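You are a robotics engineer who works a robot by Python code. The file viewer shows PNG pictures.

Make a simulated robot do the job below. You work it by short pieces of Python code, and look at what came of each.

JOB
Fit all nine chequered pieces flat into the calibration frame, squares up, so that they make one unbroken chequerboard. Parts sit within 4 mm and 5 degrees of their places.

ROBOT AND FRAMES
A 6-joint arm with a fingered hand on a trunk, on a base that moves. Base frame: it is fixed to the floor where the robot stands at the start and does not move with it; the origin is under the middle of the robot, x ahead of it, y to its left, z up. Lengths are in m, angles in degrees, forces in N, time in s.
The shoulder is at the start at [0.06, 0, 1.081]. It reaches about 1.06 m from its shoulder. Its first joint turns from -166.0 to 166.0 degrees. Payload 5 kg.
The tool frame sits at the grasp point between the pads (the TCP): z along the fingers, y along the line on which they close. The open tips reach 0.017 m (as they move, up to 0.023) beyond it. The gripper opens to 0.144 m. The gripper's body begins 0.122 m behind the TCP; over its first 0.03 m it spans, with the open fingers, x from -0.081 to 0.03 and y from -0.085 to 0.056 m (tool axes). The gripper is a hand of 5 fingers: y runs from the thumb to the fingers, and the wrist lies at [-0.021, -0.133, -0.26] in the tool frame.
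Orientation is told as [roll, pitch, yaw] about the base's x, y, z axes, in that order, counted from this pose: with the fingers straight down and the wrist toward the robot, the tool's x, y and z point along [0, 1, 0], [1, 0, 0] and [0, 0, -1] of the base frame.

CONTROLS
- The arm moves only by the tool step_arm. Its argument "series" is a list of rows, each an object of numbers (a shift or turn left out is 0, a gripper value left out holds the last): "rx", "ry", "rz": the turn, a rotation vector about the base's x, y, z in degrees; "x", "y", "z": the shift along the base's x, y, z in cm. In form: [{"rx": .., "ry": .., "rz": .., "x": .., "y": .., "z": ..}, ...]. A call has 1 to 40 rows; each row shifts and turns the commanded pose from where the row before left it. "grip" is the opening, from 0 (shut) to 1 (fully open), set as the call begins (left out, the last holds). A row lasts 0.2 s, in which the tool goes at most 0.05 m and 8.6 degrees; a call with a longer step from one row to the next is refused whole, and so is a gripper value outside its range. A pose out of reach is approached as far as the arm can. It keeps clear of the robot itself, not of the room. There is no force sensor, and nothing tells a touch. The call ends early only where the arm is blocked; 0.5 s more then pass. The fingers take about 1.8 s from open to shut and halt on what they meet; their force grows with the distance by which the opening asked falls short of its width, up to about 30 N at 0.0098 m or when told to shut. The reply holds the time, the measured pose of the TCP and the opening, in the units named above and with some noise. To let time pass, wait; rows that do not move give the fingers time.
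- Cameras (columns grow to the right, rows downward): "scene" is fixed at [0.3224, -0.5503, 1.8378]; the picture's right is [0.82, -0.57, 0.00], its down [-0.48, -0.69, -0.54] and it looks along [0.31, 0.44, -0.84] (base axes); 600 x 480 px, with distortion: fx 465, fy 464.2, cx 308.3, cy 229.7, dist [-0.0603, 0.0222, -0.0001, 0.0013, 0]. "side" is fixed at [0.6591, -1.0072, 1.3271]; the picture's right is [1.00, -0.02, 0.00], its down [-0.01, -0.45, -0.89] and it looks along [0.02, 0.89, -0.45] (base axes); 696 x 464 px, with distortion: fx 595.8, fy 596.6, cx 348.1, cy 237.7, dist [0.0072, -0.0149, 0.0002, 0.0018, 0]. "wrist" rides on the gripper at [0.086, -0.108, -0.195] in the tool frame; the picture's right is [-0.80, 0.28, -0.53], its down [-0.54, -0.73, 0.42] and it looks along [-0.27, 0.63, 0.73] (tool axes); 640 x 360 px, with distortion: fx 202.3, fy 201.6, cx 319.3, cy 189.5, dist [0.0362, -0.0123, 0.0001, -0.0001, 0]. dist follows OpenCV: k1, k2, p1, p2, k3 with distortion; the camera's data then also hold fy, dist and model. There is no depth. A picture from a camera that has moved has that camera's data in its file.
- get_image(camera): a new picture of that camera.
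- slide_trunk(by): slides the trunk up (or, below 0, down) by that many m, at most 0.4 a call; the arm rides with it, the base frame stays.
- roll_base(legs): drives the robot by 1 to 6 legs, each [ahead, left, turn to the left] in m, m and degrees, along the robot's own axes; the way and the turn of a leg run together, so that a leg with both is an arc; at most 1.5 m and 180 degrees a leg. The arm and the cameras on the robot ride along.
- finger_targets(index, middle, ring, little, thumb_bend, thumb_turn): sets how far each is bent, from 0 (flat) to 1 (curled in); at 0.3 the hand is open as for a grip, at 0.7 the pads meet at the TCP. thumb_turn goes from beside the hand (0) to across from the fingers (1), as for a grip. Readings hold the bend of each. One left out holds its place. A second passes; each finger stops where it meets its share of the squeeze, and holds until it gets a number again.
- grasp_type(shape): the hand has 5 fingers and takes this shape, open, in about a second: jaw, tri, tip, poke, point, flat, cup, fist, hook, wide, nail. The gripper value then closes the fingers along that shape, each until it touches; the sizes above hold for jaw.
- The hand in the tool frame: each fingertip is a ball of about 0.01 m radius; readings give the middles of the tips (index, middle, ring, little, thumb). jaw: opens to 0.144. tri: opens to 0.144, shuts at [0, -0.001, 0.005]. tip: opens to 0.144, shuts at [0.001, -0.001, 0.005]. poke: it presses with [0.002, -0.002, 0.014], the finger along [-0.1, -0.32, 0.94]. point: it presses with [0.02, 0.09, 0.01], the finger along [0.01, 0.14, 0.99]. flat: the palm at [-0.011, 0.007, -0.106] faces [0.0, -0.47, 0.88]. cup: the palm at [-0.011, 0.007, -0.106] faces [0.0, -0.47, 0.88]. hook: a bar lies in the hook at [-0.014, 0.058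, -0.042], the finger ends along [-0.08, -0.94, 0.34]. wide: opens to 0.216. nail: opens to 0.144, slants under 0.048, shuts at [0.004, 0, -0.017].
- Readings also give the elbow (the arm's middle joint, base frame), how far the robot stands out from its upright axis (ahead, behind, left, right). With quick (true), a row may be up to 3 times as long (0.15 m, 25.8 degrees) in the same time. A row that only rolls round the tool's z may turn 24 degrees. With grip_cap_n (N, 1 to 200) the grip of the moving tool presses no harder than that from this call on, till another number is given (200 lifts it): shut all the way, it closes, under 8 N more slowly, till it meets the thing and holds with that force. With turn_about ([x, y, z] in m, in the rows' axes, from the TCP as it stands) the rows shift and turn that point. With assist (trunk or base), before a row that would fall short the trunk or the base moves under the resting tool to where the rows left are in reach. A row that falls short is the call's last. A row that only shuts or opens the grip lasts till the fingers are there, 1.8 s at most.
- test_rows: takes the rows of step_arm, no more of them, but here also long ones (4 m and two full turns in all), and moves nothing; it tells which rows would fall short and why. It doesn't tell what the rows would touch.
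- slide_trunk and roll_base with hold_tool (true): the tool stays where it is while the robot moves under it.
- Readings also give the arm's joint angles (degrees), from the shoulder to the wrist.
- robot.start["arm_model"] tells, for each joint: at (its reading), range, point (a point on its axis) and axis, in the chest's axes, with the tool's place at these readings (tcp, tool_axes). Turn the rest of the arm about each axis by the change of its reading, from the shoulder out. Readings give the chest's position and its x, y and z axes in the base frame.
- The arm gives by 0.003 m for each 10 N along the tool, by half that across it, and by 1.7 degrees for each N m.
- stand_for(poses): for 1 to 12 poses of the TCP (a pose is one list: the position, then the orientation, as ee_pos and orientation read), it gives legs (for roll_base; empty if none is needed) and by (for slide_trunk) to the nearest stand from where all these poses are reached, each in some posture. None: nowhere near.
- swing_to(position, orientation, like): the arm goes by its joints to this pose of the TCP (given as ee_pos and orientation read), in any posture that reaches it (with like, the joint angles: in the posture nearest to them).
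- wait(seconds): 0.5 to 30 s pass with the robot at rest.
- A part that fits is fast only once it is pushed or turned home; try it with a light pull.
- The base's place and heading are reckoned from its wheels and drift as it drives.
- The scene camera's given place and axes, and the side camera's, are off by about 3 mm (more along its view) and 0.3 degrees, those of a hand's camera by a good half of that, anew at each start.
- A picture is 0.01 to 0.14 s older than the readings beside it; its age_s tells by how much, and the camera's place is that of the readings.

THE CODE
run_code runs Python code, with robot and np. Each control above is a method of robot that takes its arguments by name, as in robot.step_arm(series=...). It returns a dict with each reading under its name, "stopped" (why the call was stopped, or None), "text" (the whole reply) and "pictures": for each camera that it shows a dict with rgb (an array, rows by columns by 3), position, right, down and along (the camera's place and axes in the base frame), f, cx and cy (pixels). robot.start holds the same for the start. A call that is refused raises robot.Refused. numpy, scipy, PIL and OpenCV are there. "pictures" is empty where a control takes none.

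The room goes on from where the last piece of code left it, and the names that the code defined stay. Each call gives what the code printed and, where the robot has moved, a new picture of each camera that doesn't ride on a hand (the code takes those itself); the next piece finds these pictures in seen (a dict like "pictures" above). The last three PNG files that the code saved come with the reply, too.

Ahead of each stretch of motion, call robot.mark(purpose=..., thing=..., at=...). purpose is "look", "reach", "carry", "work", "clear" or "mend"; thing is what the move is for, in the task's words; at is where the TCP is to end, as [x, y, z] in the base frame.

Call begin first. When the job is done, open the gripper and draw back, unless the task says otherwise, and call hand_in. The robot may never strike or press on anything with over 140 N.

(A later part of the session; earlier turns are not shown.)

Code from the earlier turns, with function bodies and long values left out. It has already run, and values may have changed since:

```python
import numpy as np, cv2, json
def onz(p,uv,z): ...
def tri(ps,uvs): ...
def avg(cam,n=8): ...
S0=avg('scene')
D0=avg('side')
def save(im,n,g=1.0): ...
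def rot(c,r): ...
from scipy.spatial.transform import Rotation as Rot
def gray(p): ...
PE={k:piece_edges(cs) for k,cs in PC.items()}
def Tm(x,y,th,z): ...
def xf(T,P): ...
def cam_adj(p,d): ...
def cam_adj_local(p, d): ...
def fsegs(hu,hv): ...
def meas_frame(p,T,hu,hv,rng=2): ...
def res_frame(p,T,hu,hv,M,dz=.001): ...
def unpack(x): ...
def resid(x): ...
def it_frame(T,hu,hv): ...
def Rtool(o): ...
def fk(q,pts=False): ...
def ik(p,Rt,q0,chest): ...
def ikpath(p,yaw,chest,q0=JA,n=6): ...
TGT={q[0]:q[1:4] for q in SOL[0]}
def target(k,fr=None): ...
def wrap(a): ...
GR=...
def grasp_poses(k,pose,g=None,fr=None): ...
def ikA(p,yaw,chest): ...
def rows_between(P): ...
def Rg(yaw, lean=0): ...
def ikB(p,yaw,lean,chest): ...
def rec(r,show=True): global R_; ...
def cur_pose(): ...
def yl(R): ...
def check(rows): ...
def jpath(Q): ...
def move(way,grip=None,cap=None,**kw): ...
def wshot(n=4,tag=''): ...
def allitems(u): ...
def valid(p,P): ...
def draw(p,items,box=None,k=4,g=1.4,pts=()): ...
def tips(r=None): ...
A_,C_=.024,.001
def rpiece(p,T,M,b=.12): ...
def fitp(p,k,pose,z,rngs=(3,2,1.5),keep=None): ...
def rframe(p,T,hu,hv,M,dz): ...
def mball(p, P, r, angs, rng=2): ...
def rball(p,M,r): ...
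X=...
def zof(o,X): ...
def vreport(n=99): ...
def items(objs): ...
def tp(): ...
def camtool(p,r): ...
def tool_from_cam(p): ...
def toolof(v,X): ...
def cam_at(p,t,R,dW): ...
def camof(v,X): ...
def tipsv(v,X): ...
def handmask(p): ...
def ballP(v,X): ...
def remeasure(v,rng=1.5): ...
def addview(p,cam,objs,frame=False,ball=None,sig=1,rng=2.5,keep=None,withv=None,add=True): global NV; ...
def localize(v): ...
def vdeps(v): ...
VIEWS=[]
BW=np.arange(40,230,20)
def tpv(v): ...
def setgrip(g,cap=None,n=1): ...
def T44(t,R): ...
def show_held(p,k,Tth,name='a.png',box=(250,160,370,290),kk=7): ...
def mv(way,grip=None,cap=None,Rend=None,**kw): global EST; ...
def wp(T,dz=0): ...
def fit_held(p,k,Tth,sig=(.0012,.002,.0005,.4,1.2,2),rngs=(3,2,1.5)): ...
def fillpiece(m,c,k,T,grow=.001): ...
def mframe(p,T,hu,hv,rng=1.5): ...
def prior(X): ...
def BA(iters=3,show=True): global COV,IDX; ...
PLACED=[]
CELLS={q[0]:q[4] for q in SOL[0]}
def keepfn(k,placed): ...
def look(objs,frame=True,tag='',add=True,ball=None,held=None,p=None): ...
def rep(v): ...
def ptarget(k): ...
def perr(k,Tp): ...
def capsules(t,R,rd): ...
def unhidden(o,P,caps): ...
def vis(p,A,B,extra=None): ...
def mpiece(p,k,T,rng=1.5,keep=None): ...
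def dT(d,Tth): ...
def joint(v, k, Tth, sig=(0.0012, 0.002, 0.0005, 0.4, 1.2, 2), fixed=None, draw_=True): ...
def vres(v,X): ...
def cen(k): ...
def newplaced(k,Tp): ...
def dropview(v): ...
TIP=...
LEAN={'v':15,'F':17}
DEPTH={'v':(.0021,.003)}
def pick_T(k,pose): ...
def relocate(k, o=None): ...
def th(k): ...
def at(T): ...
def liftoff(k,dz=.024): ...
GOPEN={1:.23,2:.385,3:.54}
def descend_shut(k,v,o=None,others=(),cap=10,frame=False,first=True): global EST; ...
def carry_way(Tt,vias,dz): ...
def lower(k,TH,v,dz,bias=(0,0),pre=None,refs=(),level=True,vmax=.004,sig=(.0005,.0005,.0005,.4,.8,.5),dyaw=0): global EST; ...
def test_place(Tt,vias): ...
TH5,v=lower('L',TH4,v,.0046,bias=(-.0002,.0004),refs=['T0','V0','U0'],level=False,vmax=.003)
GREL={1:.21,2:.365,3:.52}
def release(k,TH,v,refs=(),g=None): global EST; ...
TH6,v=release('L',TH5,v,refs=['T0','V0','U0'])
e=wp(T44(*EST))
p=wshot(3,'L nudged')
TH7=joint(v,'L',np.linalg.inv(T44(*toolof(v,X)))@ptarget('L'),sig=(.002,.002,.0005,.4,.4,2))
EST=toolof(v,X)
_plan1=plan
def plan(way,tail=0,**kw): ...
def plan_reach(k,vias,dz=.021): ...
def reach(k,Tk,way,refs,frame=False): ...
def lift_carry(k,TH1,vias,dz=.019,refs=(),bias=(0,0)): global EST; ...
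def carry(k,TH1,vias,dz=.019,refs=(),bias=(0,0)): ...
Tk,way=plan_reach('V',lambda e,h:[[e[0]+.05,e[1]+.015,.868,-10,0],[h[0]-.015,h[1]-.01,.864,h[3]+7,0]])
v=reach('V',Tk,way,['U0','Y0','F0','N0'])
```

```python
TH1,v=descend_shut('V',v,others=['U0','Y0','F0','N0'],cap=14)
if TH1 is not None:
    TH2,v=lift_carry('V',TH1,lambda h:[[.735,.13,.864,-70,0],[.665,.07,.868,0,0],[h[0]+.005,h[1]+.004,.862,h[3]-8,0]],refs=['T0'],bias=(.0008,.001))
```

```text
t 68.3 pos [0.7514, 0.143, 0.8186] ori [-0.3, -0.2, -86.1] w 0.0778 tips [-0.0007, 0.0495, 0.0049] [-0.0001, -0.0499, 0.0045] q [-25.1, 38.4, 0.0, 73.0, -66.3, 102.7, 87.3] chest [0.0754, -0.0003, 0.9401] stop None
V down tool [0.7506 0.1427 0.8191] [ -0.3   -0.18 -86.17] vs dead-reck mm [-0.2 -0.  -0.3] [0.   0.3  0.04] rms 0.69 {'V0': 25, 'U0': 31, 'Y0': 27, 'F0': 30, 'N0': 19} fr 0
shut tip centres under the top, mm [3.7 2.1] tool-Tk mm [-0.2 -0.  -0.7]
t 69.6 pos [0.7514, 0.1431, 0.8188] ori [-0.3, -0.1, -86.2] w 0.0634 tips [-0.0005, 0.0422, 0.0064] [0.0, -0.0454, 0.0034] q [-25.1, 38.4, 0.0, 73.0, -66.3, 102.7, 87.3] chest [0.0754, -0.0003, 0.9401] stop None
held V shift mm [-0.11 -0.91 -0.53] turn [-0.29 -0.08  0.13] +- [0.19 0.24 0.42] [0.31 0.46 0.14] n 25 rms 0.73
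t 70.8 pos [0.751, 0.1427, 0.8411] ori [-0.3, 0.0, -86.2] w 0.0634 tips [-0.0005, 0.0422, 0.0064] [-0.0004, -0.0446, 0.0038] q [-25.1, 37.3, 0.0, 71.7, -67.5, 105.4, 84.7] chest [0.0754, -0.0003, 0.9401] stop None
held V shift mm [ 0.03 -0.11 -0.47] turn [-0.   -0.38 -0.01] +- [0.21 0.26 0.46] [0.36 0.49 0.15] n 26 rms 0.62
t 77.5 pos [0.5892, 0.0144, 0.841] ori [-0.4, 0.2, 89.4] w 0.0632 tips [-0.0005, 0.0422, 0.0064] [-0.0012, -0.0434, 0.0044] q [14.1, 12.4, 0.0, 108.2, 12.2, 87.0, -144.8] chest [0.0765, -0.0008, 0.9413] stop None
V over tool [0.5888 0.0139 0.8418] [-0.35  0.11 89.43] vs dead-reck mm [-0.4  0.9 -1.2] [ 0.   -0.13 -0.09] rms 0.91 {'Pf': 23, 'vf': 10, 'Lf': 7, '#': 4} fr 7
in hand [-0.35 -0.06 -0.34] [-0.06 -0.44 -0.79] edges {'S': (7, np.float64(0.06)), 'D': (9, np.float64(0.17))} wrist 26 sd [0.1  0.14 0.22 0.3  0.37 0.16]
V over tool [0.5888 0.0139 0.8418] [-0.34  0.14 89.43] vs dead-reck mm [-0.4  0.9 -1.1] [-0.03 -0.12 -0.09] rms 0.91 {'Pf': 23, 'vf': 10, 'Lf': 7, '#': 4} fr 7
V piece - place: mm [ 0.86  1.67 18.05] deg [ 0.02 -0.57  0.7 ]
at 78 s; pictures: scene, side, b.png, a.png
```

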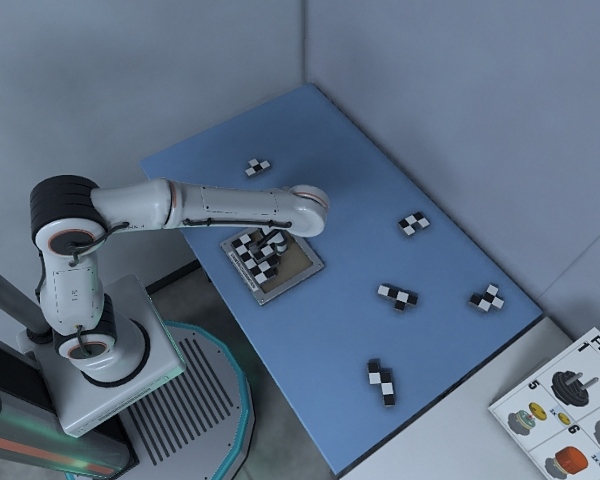

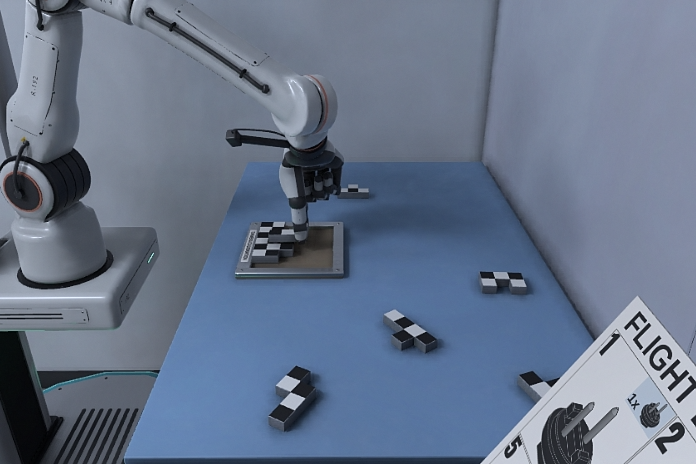

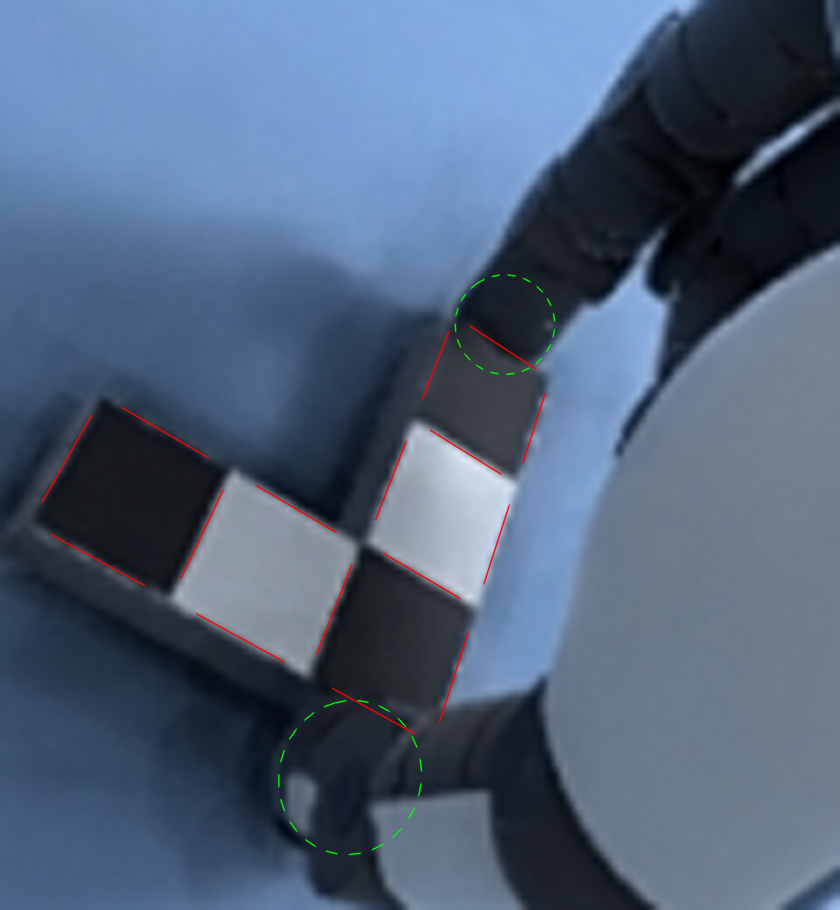

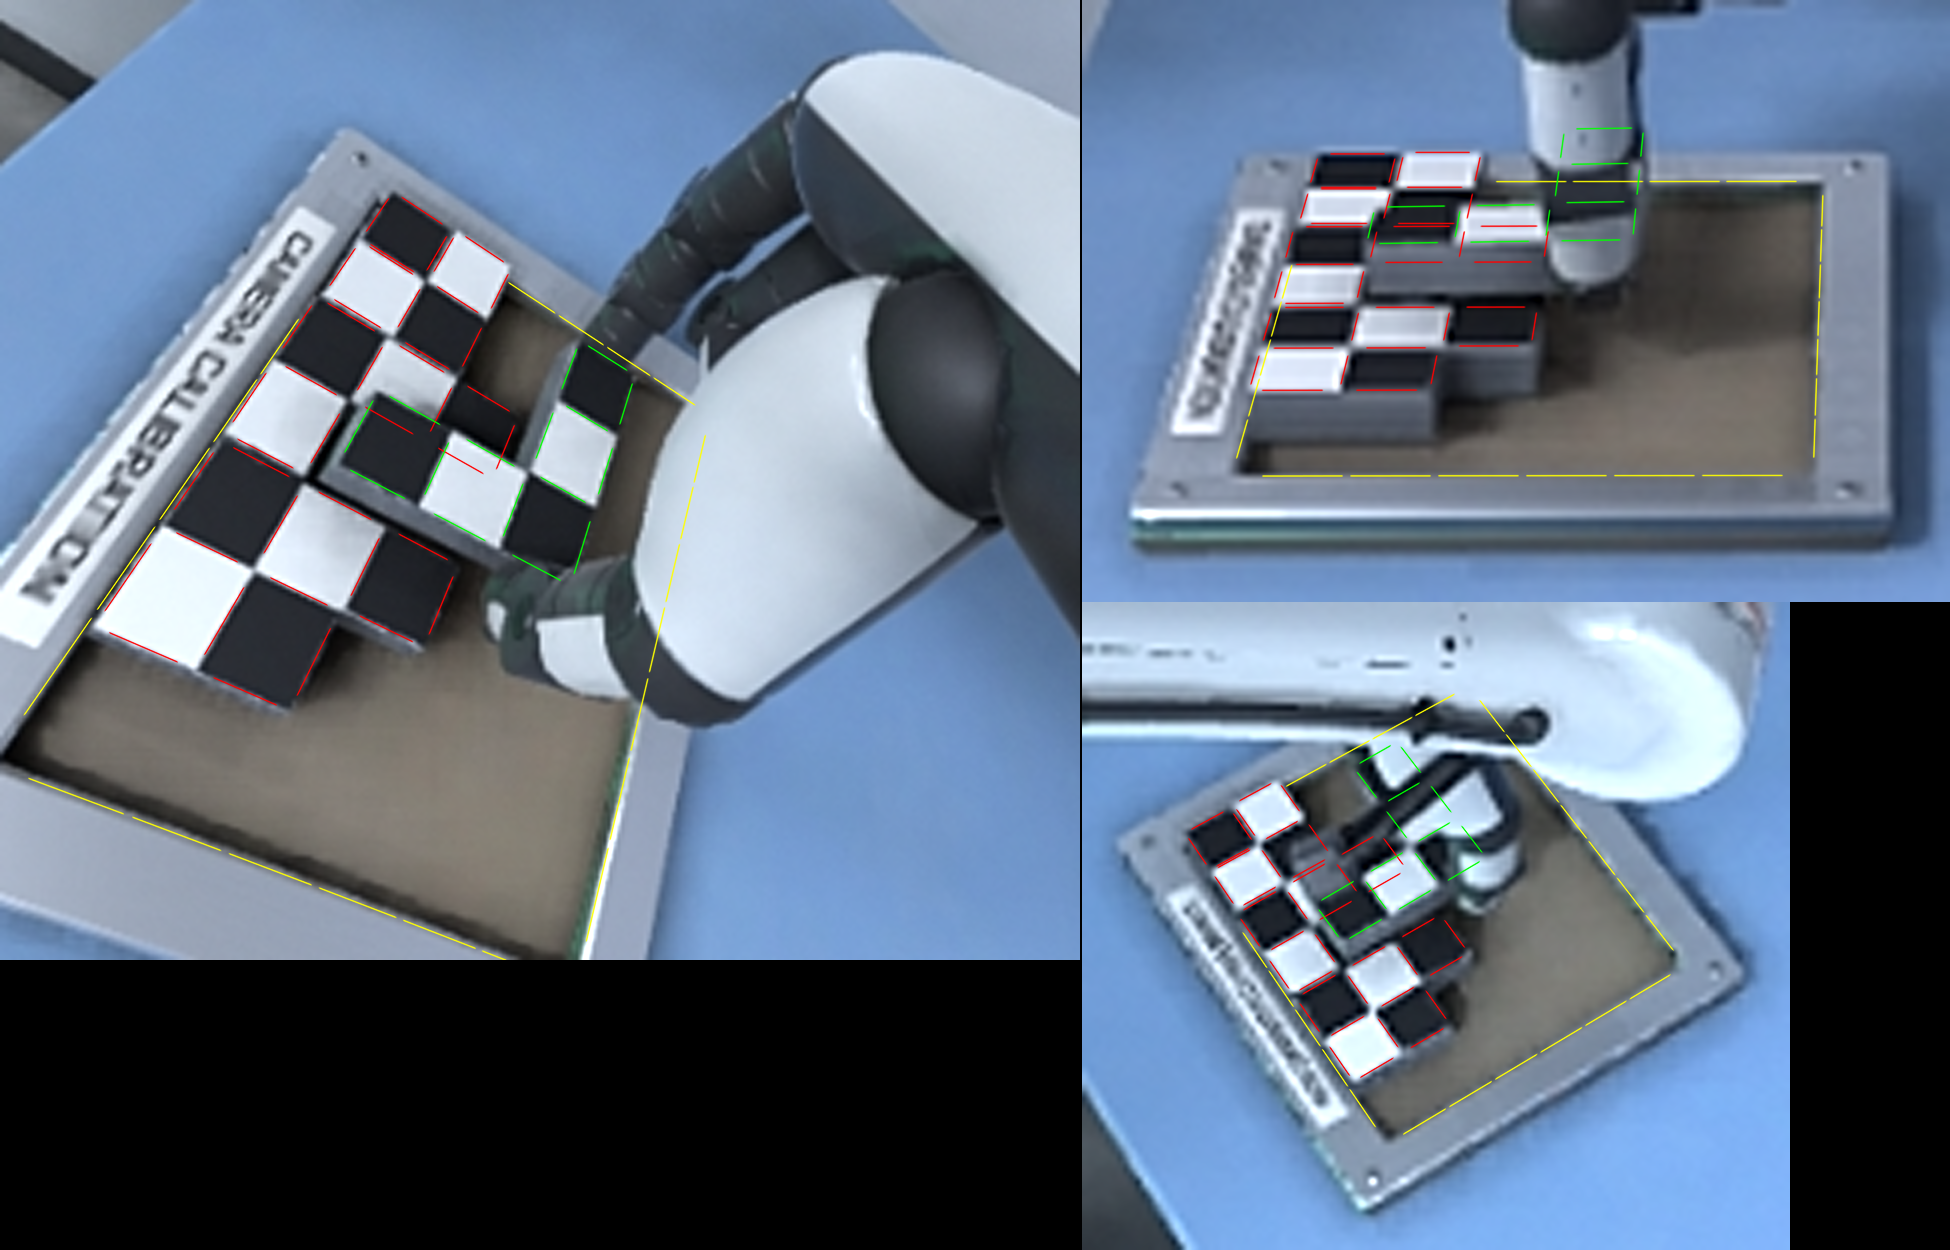

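```python
def gaps(k,Tp,c=.0005):
    # gaps in mm to placed neighbours and rim, per direction
    r,a,b=TGT[k];out={};own={c_:o for o in PLACED+['#'] if o[0]!=k for c_ in CELLS[o[0]]}
    Tf=np.linalg.inv(Tm(*X['fr']))
    for e in PE[k]:
        if not e[4]: continue
        n=e[2:4];cc=rot((round(e[0]+n[0]/2),round(e[1]+n[1]/2)),r);cc=(cc[0]+a,cc[1]+b);nn=np.array(rot((int(n[0]),int(n[1])),r));t=np.array([-n[1],n[0]])
        P=xf(Tp,[[*(e[:2]*A_-n*c+s_*t*.0115),-.015] for s_ in(-1,1)])
        if cc in own:
            o=own[cc];Tn=np.linalg.inv(Tm(*X[o],0));Tnom=Tm(*(target(o[0],X['fr']) if o!='#' else X['#']),0)
            Pf=xf(Tf@Tnom@Tn,P)[:,:2];g=((np.array(cc)-[3,2.5])*A_-Pf)@nn-.012+c;nm=o[0]
        elif not(0<=cc[0]<7 and 0<=cc[1]<6):
            Pf=xf(Tf,P)[:,:2];g=np.abs(nn)@[.0845,.0725]-Pf@nn;nm='rim'
        else: continue
        key={(1,0):'-y',(-1,0):'+y',(0,1):'+x',(0,-1):'-x'}[tuple(nn)]+' '+nm;out[key]=min(out.get(key,9),round(float(g.min()*1000),1))
    print('gaps',dict(sorted(out.items())));return out
def held_world(v,TH): return T44(*toolof(v,X))@TH
gaps('V',held_world(v,TH2))
TH3,v=lower('V',TH2,v,.003,bias=(.0007,.0011),pre=.0162,refs=['T0'],dyaw=.25,vmax=.0035)
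gaps('V',held_world(v,TH3))
```

```text
gaps {'+y L': 0.7, '-x L': 2.7, '-y P': 1.4}
t 79.1 pos [0.5876, 0.0132, 0.8276] ori [0.2, -0.1, 88.9] w 0.0633 tips [-0.0005, 0.0422, 0.0064] [-0.0012, -0.0434, 0.0044] q [14.4, 13.6, 0.0, 108.9, 13.3, 85.5, -145.0] chest [0.0765, -0.0008, 0.9413] stop None
V low tool [0.5885 0.0134 0.8278] [ 0.18 -0.17 88.92] vs dead-reck mm [-0.2  0.1  1.1] [ 0.34  0.12 -0.1 ] rms 0.9 {'Pf': 18, 'vf': 10, 'Lf': 8, '#': 4} fr 7
in hand [0.16 0.04 0.03] [-0.07  0.28  0.29] edges {'S': (3, np.float64(0.13)), 'D': (11, np.float64(0.34))} wrist 25 sd [0.1  0.13 0.21 0.3  0.33 0.16]
V low tool [0.5885 0.0134 0.8278] [ 0.2  -0.13 88.92] vs dead-reck mm [-0.2  0.1  1.1] [ 0.3   0.14 -0.11] rms 0.9 {'Pf': 18, 'vf': 10, 'Lf': 8, '#': 4} fr 7
V piece - place: mm [0.26 1.36 4.14] deg [ 0.39  0.25 -0.11]
gaps {'+y L': 0.6, '-x L': 1.8, '-y P': 1.6}
at 79 s; pictures: scene, side, a.png
```

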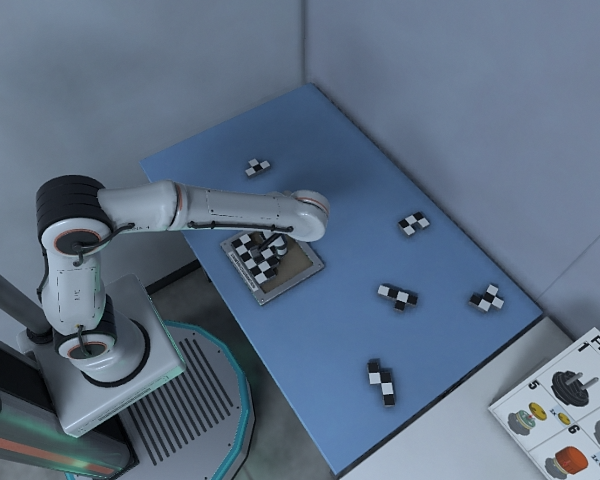

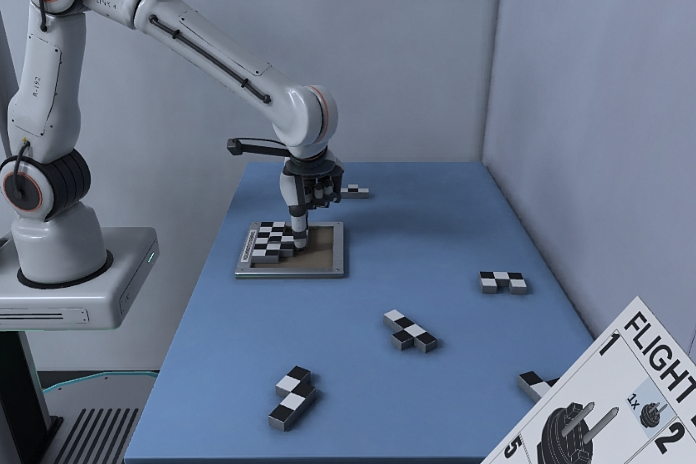

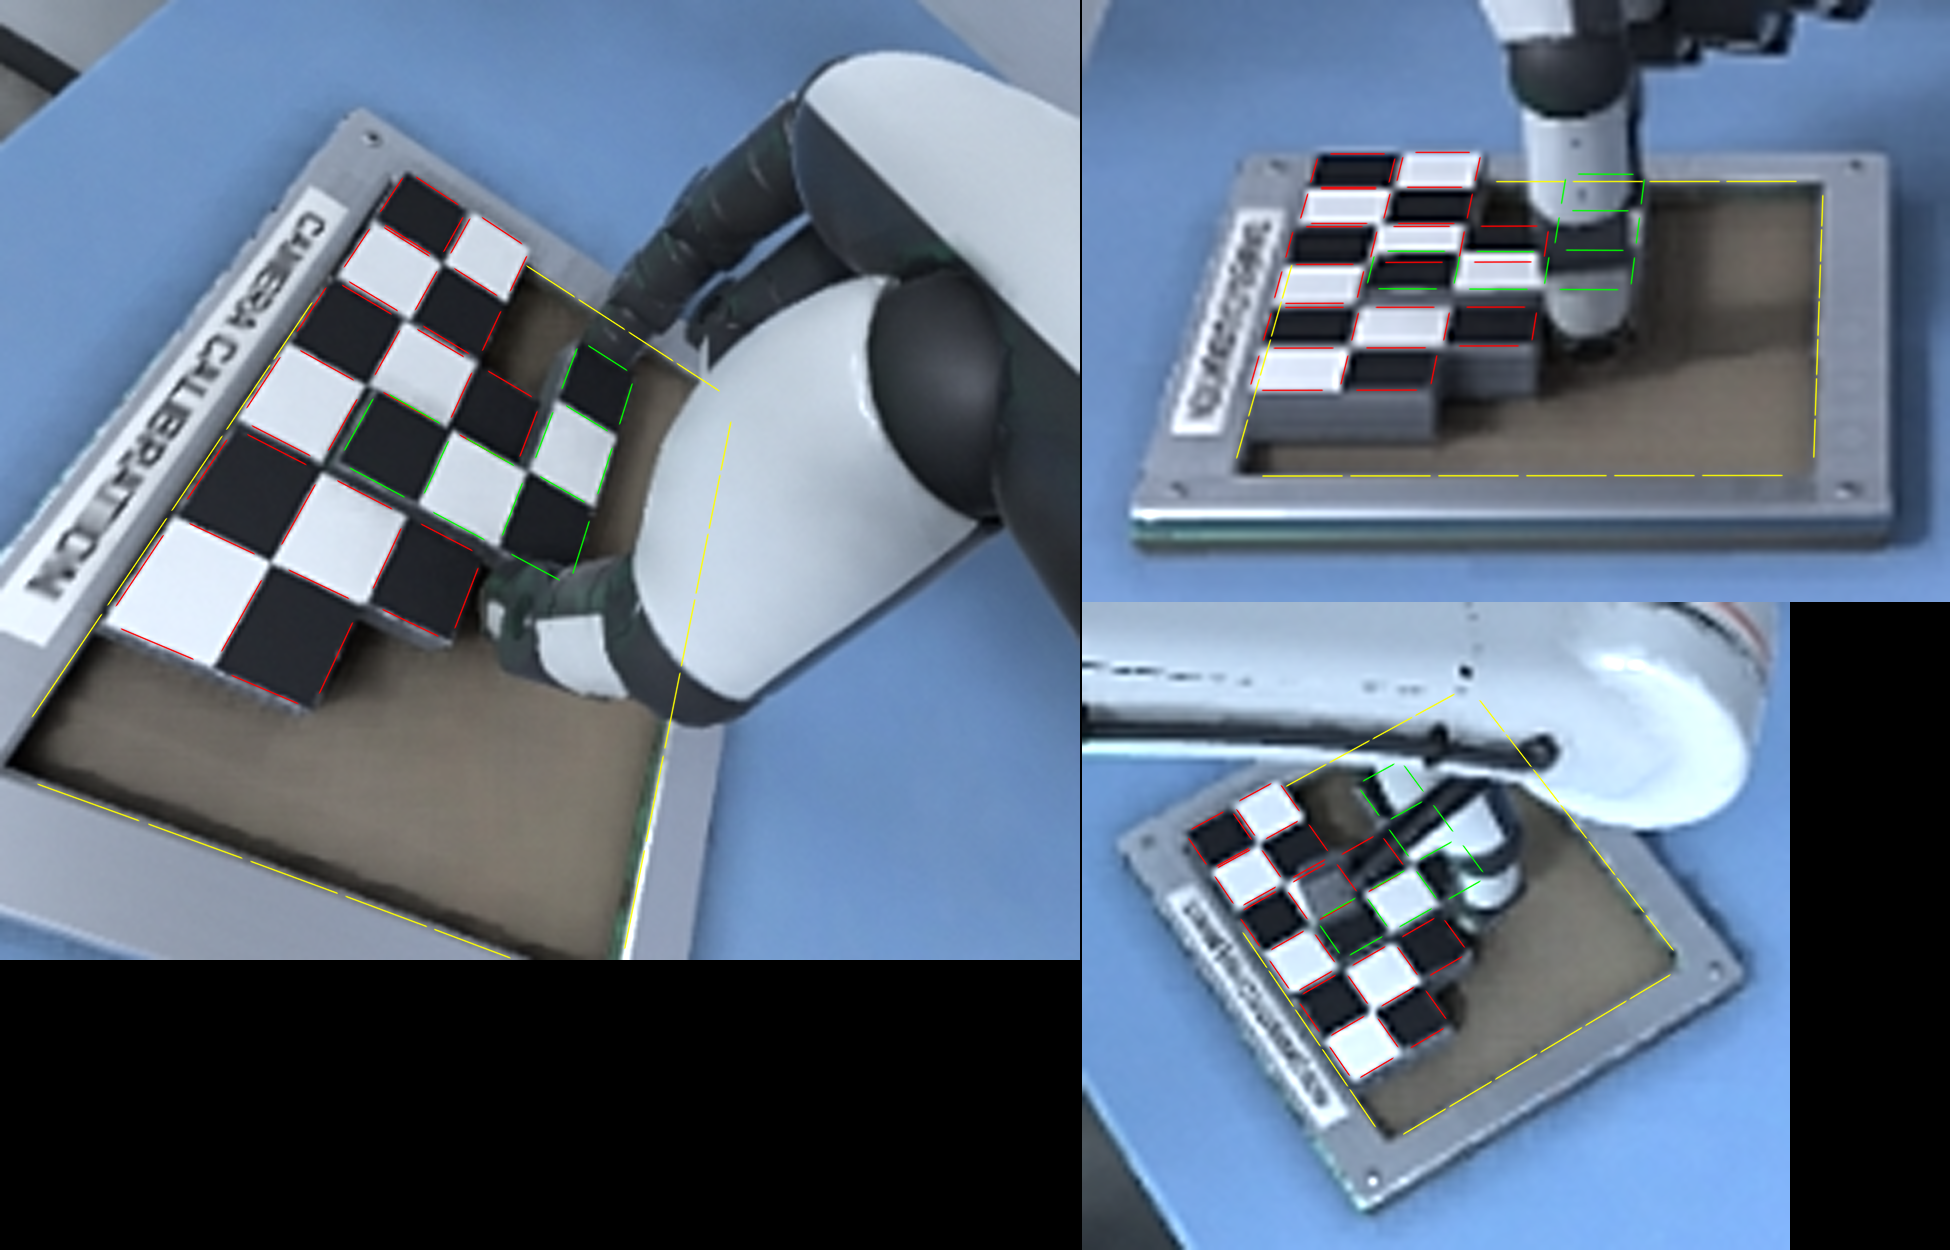

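```python
TH4,v=lower('V',TH3,v,0.,bias=(-.0002,.0002),pre=.0015,refs=['T0'],level=False,vmax=.003)
Tp=held_world(v,TH4);gaps('V',Tp);d=xf(Tp,cen('V'))-xf(ptarget('V'),cen('V'))
if abs(d[2])<.0012 and np.abs(d[:2]).max()<.0008:
    TH5,v=release('V',TH4,v,refs=['T0'],g=.505);gaps('V',held_world(v,TH5))
```

```text
t 80.3 pos [0.5889, 0.0111, 0.8234] ori [0.2, -0.1, 88.9] w 0.0633 tips [-0.0005, 0.0422, 0.0064] [-0.0012, -0.0434, 0.0044] q [14.5, 13.9, 0.0, 109.2, 13.5, 85.0, -145.3] chest [0.0765, -0.0008, 0.9414] stop None
V low tool [0.5884 0.0122 0.8235] [ 0.16 -0.2  88.92] vs dead-reck mm [ 0.4 -0.  -0.2] [ 0.06 -0.04 -0.1 ] rms 0.93 {'Pf': 18, 'vf': 10, 'Lf': 10, '#': 4} fr 7
in hand [-0.02  0.09 -0.1 ] [-0.43  0.17 -0.21] edges {'S': (5, np.float64(0.18)), 'D': (9, np.float64(0.25))} wrist 21 sd [0.11 0.14 0.24 0.36 0.42 0.19]
V low tool [0.5884 0.0122 0.8235] [ 0.15 -0.22 88.92] vs dead-reck mm [ 0.4 -0.  -0.2] [ 0.09 -0.05 -0.1 ] rms 0.93 {'Pf': 18, 'vf': 10, 'Lf': 10, '#': 4} fr 7
V piece - place: mm [ 0.27  0.2  -0.12] deg [0.91 0.37 0.1 ]
gaps {'+y L': 1.8, '-x L': 1.9, '-y P': 0.6}
t 81.6 pos [0.5883, 0.0125, 0.8236] ori [0.2, -0.1, 88.9] w 0.0737 tips [0.0, 0.0472, 0.0062] [-0.0004, -0.0487, 0.0043] q [14.5, 13.9, 0.0, 109.2, 13.5, 85.0, -145.3] chest [0.0765, -0.0008, 0.9413] stop None
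V open tool [0.5879 0.0122 0.8229] [ 0.17 -0.14 88.93] vs dead-reck mm [-0.6  0.  -0.6] [-0.08  0.02  0.02] rms 0.9 {'Pf': 19, 'vf': 11, 'Lf': 10, '#': 4} fr 7
in hand [ 0.2   0.32 -0.08] [-1.12  0.62 -0.08] edges {'S': (6, np.float64(0.53)), 'D': (9, np.float64(0.17))} wrist 22 sd [0.12 0.15 0.25 0.45 0.44 0.21]
V open tool [0.5878 0.0122 0.8229] [ 0.16 -0.15 88.93] vs dead-reck mm [-0.6 -0.  -0.6] [-0.07  0.01  0.02] rms 0.9 {'Pf': 19, 'vf': 11, 'Lf': 10, '#': 4} fr 7
V piece - place: mm [-0.15  0.2   0.05] deg [1.14 0.59 0.07]
gaps {'+y L': 1.7, '-x L': 1.4, '-y P': 0.6}
at 82 s; pictures: scene, side, a.png
```

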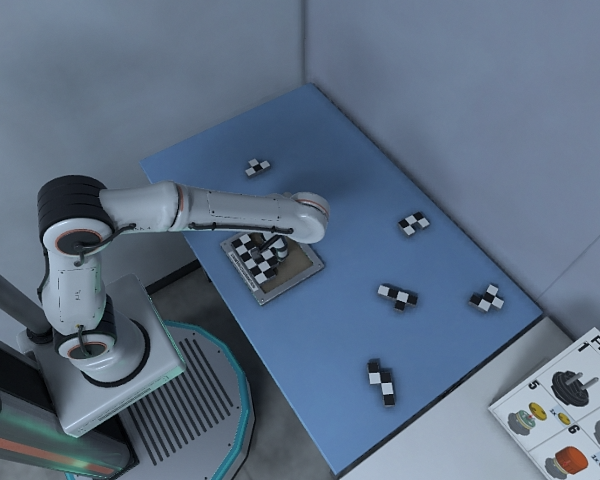

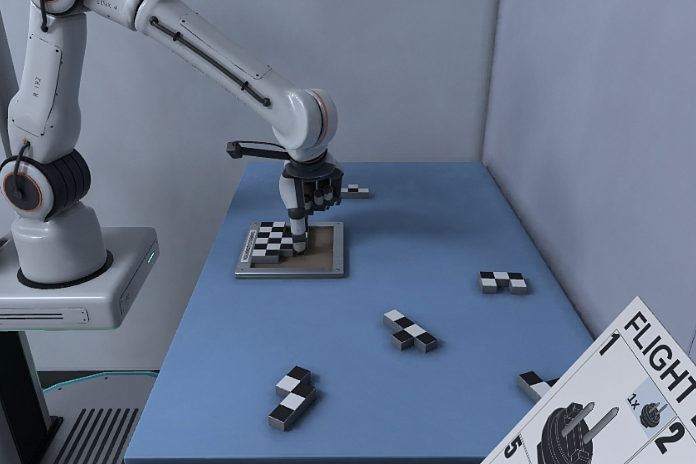

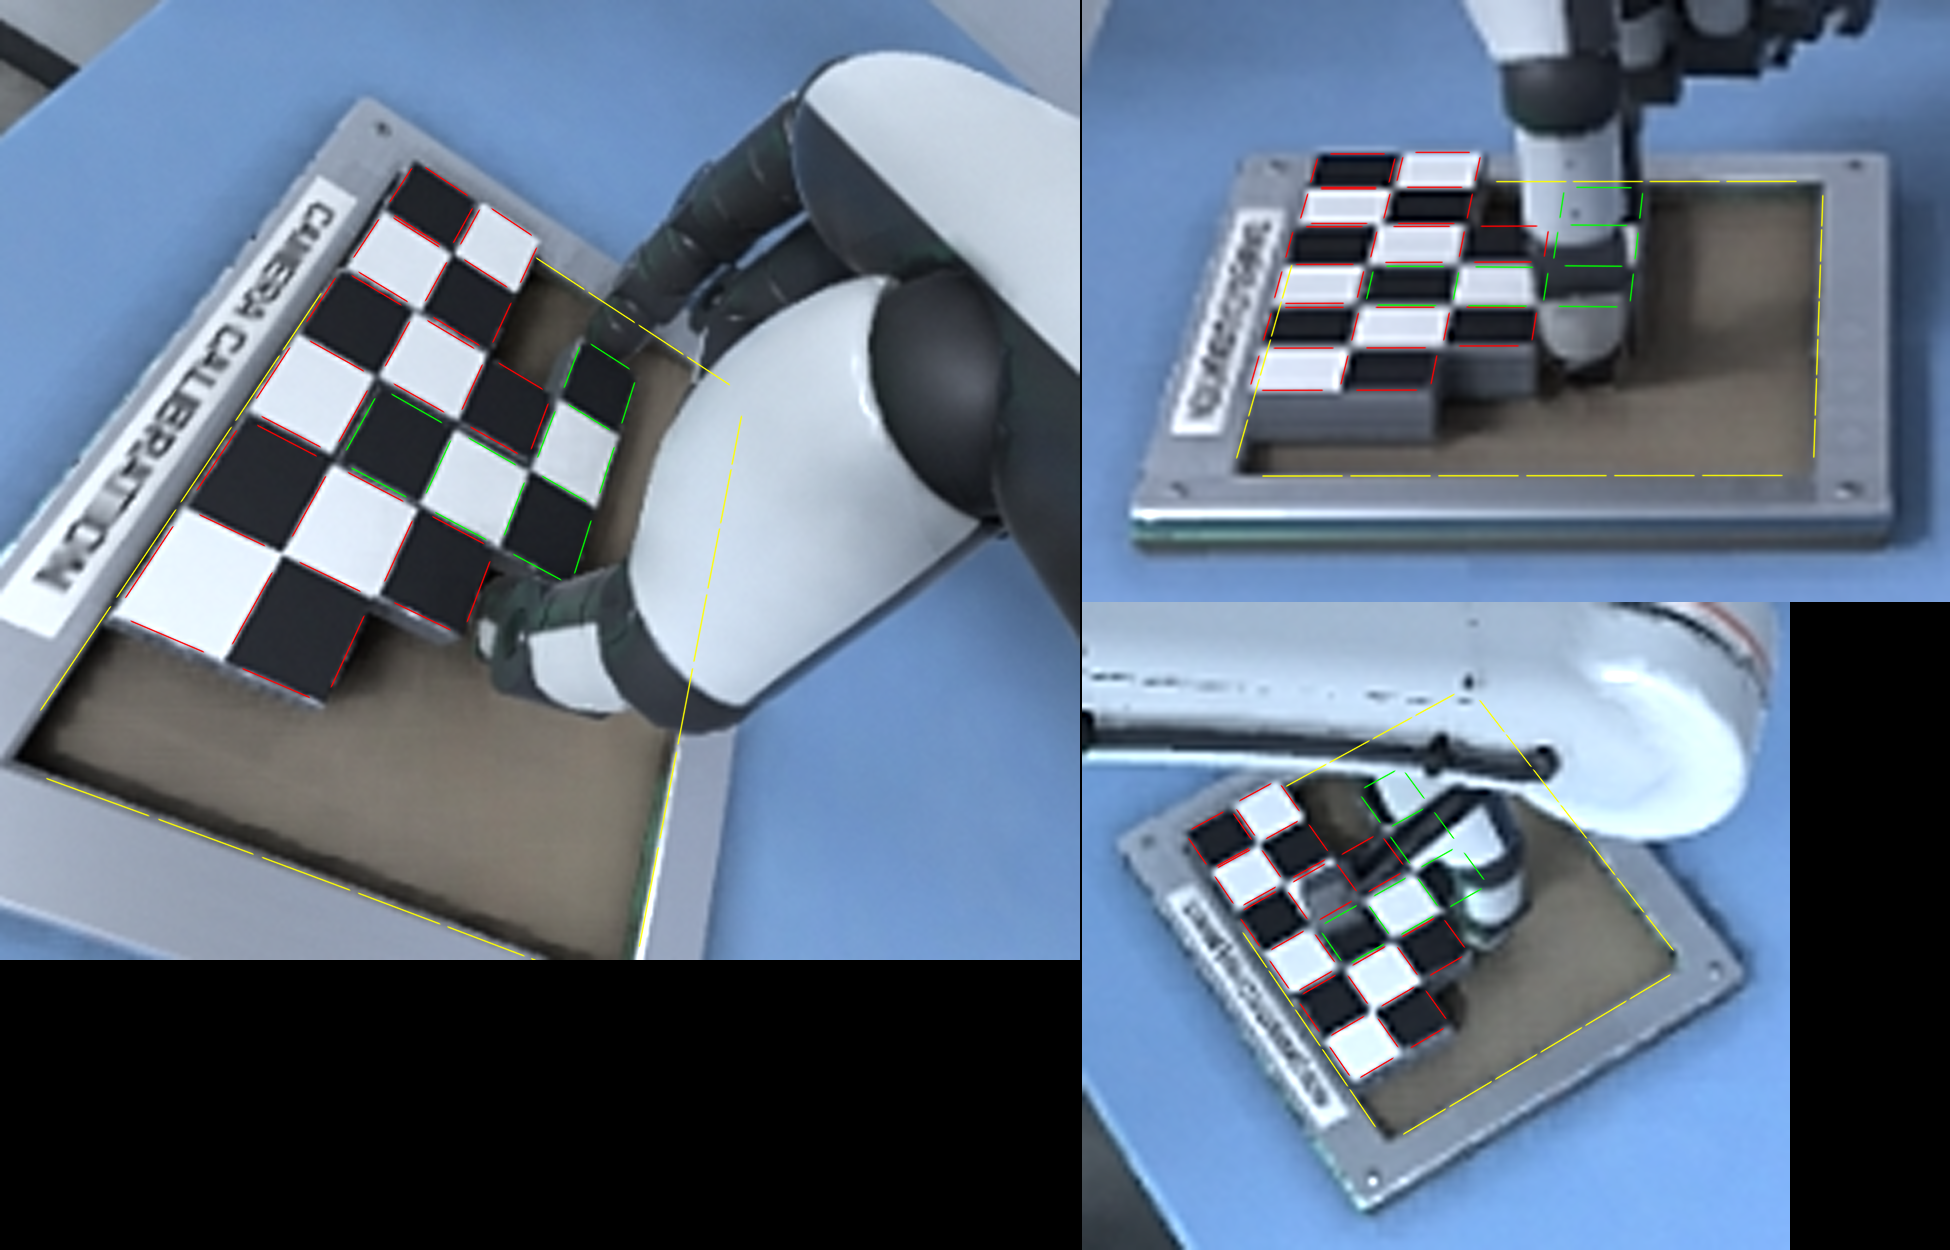

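```python
newplaced('V',T44(*EST)@TH5);PLACED.append('Vf')
liftoff('V')
cS=cam_adj(S0,X['dS']);cD=cam_adj(D0,X['dD']);cW=camof(VIEWS[3],X)
print('poster corner',tri([cS,cD,cW],[(597,326),(639,297),(510.5,87.5)]),'low corner on table',onz(cS,[(488,406)],.80))
GR['F']=((3.5,3.95),2,90);DEPTH['F']=(.0018,.0009);LEAN['F']=17
Tk,way=plan_reach('F',lambda e,h:[[e[0]+.045,e[1]-.02,.868,80,1],[.76,-.17,.872,10,9],[h[0]-.025,h[1]+.025,.866,h[3]+8,h[4]]])
rows,Q=plan(way+[wp(Tk,-.002)],start=EST,Rend=Tk[:3,:3]);print(check(rows));print(jpath(Q).round(0)[::2])
Tt=ptarget('F')@np.linalg.inv(np.linalg.inv(Tk)@Tm(*X['F0'],X['zt'][0]));print(test_place(Tt,[]))
```

```text
t 82.6 pos [0.5887, 0.0115, 0.847] ori [0.1, -0.1, 88.9] w 0.0726 tips [0.0002, 0.046, 0.0067] [-0.0001, -0.0481, 0.0042] q [14.6, 12.2, 0.0, 107.7, 11.7, 88.2, -144.6] chest [0.0765, -0.0008, 0.9413] stop None
poster corner (array([ 0.9043, -0.5988,  1.0664]), [np.float64(0.0021266992280545307), np.float64(0.0011833680633348137), np.float64(0.0015111856903292564)]) low corner on table [[ 0.7597 -0.5931  0.8   ]]
F scene check [ 0.0605 -0.0139 -0.1937] 31 0.11
[  0.9424  -0.4255   0.8416 -69.287   17.0015] 26 (True, 'every row is in reach') jmin [  15.   13.   25.  -34.   39. -142.    0.] jmax [ 29.  65. 106.  25.  88.  39.   0.] max step 12.0
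(True, 'every row is in reach')
[[  15.   13.  106.   12.   88. -142.    0.]
 [  17.   17.   98.   14.   86. -131.    0.]
 [  20.   19.   96.   18.   79. -118.    0.]
 [  23.   20.   94.   21.   72. -105.    0.]
 [  25.   21.   94.   24.   65.  -91.    0.]
 [  26.   22.   92.   25.   57.  -77.    0.]
 [  27.   24.   89.   24.   50.  -60.    0.]
 [  28.   28.   84.   19.   44.  -41.    0.]
 [  29.   33.   77.   11.   40.  -19.    0.]
 [  29.   39.   67.   -4.   39.    6.    0.]
 [  28.   49.   51.  -22.   47.   29.    0.]
 [  27.   65.   28.  -34.   59.   40.    0.]]
(True, 'every row is in reach')
at 83 s; pictures: scene, side
```

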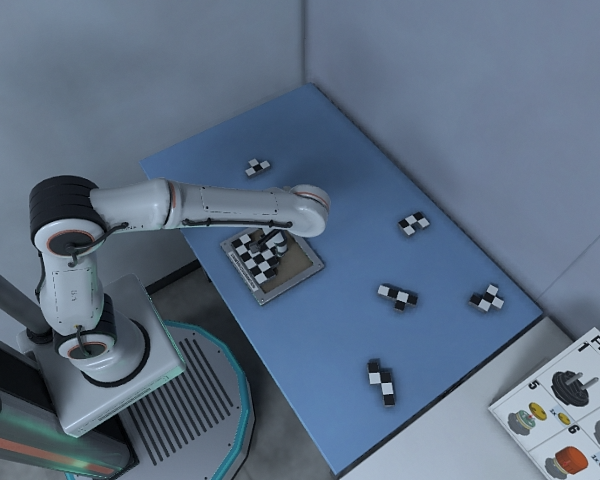

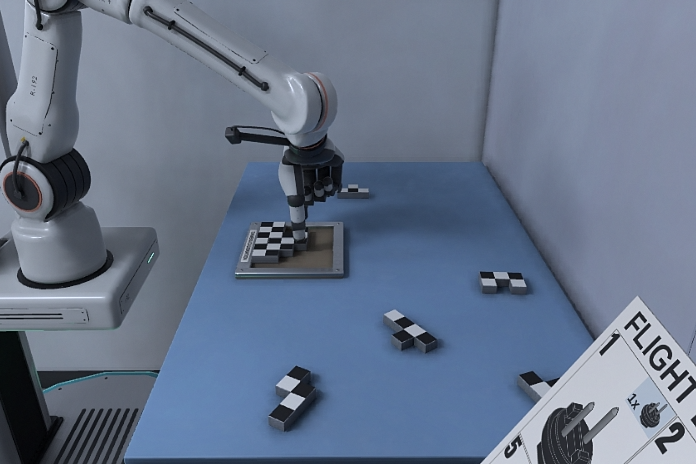

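```python
v=reach('F',Tk,way,[])
```

```text
t 88.5 pos [0.9437, -0.4254, 0.8405] ori [16.9, -0.3, -68.8] w 0.0522 tips [-0.0003, 0.0369, 0.006] [-0.0006, -0.0392, 0.0051] q [26.5, 64.0, 0.0, 28.1, -33.6, 59.1, 38.7] chest [0.0761, -0.0005, 0.9407] stop None
F hover tool [ 0.9426 -0.4264  0.8403] [ 16.82  -0.43 -68.84] vs dead-reck mm [ 0.2 -0.9 -1.3] [0.26 0.3  0.44] rms 0.59 {'F0': 17} fr 0
F hover tool [ 0.9428 -0.4263  0.8403] [ 16.82  -0.44 -68.83] vs dead-reck mm [ 0.5 -0.8 -1.3] [0.26 0.3  0.45] rms 0.53 {'F0': 17} fr 0
zt,zb [0.8169] [0.8219] fr [  0.5759  -0.0124 -90.5656   0.8115]
P piece - place: mm [-0.48  0.59  0.  ] deg [0.   0.   0.06]
v piece - place: mm [0.16 0.79 0.  ] deg [ 0.    0.   -0.25]
L piece - place: mm [-0.9   1.04  0.  ] deg [ 0.    0.   -0.35]
V piece - place: mm [-0.32  0.17  0.  ] deg [ 0.   0.  -0.4]
at 88 s; pictures: scene, side, a.png
```

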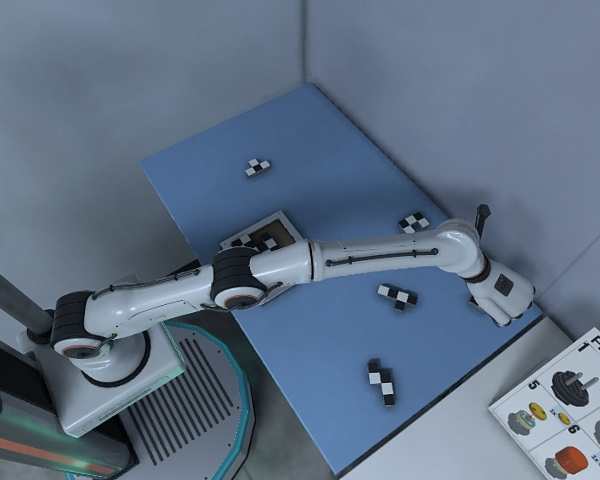

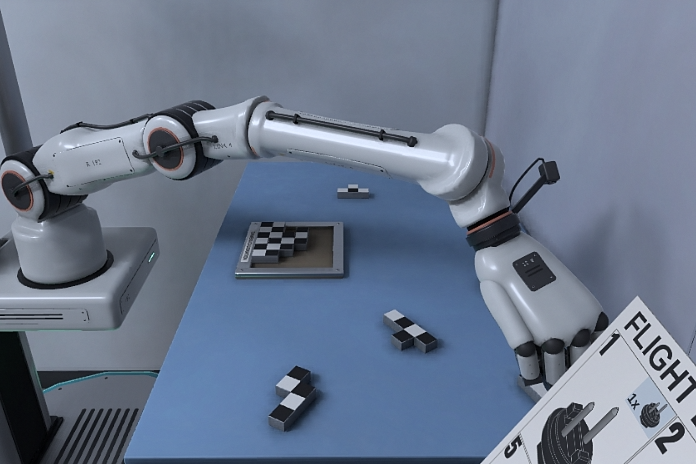

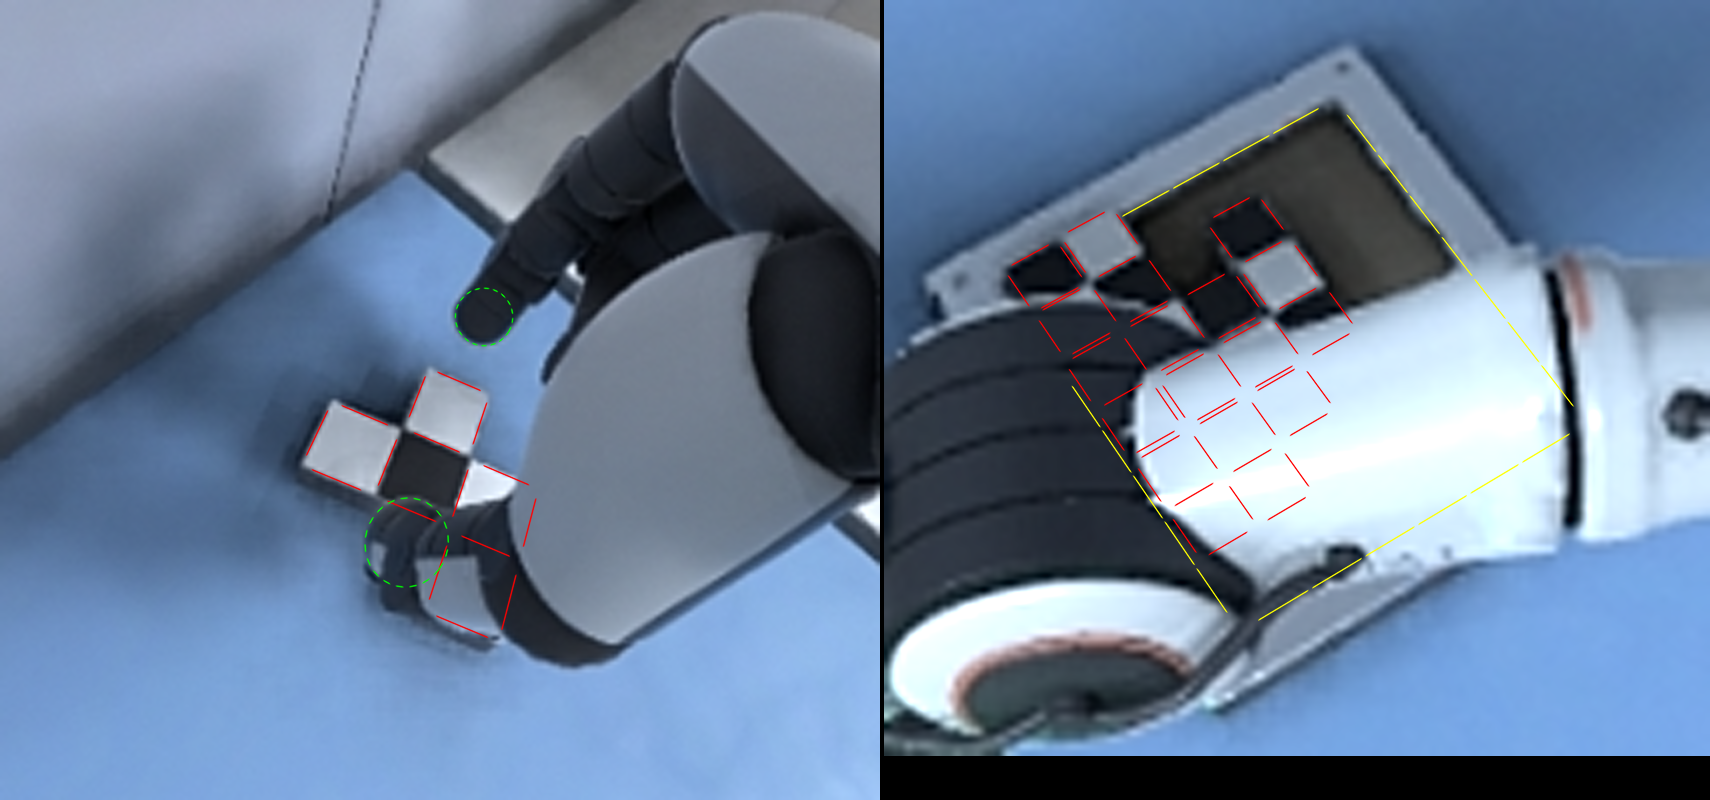

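```python
_caps=capsules
def capsules(t,R,rd):
    c=_caps(t,R,rd);e=np.array(rd['elbow']);c.append((e,np.array(rd['chest position'])+[.06,0,0],.085));c.append((e,e+(t+R@[-.021,-.133,-.26]-e)*.4+[0,0,.04],.085));return c
bad=VIEWS[-2];assert bad['cam']=='S';dropview(bad);BA(2,False)
for o in PLACED: perr(o[0],Tm(*X[o],X['zb'][0]))
def descend_shut(k,v,o=None,others=(),cap=10,frame=False,first=True,over=0.,dmin=.0003):
    global EST
    o=o or k+'0';EST=toolof(v,X);Tk=pick_T(k,X[o]);robot.mark(purpose='reach',thing=th(k),at=at(Tk))
    mv([wp(Tk,.014),wp(Tk,-over)] if first else [wp(Tk,-over)],Rend=Tk[:3,:3],vmax=.007)
    v=look([o]+list(others),frame=frame,tag=k+' down');EST=toolof(v,X)
    TH=np.linalg.inv(T44(*EST))@Tm(*X[o],X['zt'][0]);dep=X['zt'][0]-xf(T44(*EST),np.array(TIP[GR[k][1]]))[:,2]
    print('shut tip centres under the top, mm',(dep*1000).round(1),'tool-Tk mm',((EST[0]-Tk[:3,3])*1000).round(1))
    if dep.min()<dmin: print('too high, not shut');return None,v
    setgrip(0,cap);TH[2,3]+=.0000
    p=wshot(3,k+' shut');TH1=fit_held(p,k,TH);show_held(p,k,TH1,'b.png');return TH1,v
TIP[2]=([.0003,.031,.0057],[-.0002,-.0322,.0042])
TH1,v=descend_shut('F',v,cap=10,over=.0005)
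if TH1 is not None:
    TH2,v=lift_carry('F',TH1,lambda h:[[.905,-.385,.862,-60,17],[.76,-.18,.87,10,17],[h[0]+.01,h[1]-.01,.862,h[3]-8,17]],refs=['T0'],bias=(.0002,-.0008))
    if TH2 is not None: gaps('F',held_world(v,TH2))
```

```text
P piece - place: mm [-0.49  0.59  0.  ] deg [0.   0.   0.07]
v piece - place: mm [0.16 0.79 0.  ] deg [ 0.    0.   -0.26]
L piece - place: mm [-0.9   1.03  0.  ] deg [ 0.    0.   -0.38]
V piece - place: mm [-0.32  0.46  0.  ] deg [ 0.    0.   -0.46]
t 90.7 pos [0.942, -0.4254, 0.8209] ori [17.1, -0.7, -69.2] w 0.0522 tips [-0.0003, 0.0369, 0.006] [-0.0006, -0.0392, 0.0051] q [26.4, 62.6, 0.0, 33.6, -34.0, 54.3, 42.9] chest [0.0762, -0.0005, 0.9407] stop None
F down tool [ 0.9427 -0.4255  0.82  ] [ 17.07  -0.74 -69.33] vs dead-reck mm [ 0.2 -0.2  0.2] [-0.34 -0.2  -0.12] rms 0.52 {'F0': 18} fr 0
shut tip centres under the top, mm [1.8 1.4] tool-Tk mm [ 0.2 -0.2 -0.3]
t 92.0 pos [0.942, -0.4254, 0.8207] ori [17.1, -0.7, -69.2] w 0.0407 tips [0.0008, 0.0303, 0.0061] [-0.0001, -0.0328, 0.0037] q [26.4, 62.7, 0.0, 33.5, -34.0, 54.4, 42.9] chest [0.0762, -0.0005, 0.9407] stop None
held F shift mm [ 0.15 -1.33 -0.24] turn [-0.08  0.54 -0.8 ] +- [0.18 0.24 0.42] [0.38 0.83 0.33] n 15 rms 0.77
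t 93.3 pos [0.9427, -0.4259, 0.8439] ori [17.1, -0.7, -69.3] w 0.0408 tips [0.0002, 0.0305, 0.0055] [-0.0001, -0.0328, 0.0037] q [26.4, 63.2, 0.0, 29.3, -34.2, 58.4, 40.1] chest [0.0762, -0.0005, 0.9407] stop None
held F shift mm [-0.45  0.06 -0.03] turn [-0.13 -1.69  1.13] +- [0.23 0.33 0.61] [0.54 1.17 0.43] n 14 rms 0.78
t 99.1 pos [0.6124, -0.0228, 0.8447] ori [16.8, -0.3, 88.6] w 0.0408 tips [0.0002, 0.0305, 0.0055] [-0.0001, -0.0328, 0.0037] q [15.6, 28.7, 0.0, 87.3, -3.2, 109.5, -141.5] chest [0.0752, 0.0013, 0.941] stop None
F over tool [ 0.6114 -0.022   0.8447] [16.65 -0.27 88.58] vs dead-reck mm [-0.9  1.5  0.9] [-0.16  0.11  0.  ] rms 0.64 {'Pf': 21, 'vf': 12, 'Lf': 10, 'Vf': 11, '#': 4, 'T0': 3} fr 7
in hand [-0.11  0.11  0.19] [-0.32 -0.16  0.16] edges {'S': (11, np.float64(0.1)), 'D': (12, np.float64(0.1))} wrist 15 sd [0.11 0.21 0.23 0.36 0.4  0.27]
F over tool [ 0.6114 -0.0219  0.8444] [16.68 -0.34 88.56] vs dead-reck mm [-0.9  1.5  0.6] [-0.09  0.14 -0.02] rms 0.64 {'Pf': 21, 'vf': 12, 'Lf': 10, 'Vf': 11, '#': 4, 'T0': 3} fr 7
F piece - place: mm [-0.73  0.8  19.38] deg [ 0.17 -0.03 -0.26]
gaps {'+x rim': 1.7, '+y V': 0.3, '-x P': 0.7, '-x V': 0.8}
at 99 s; pictures: scene, side, b.png, a.png
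```

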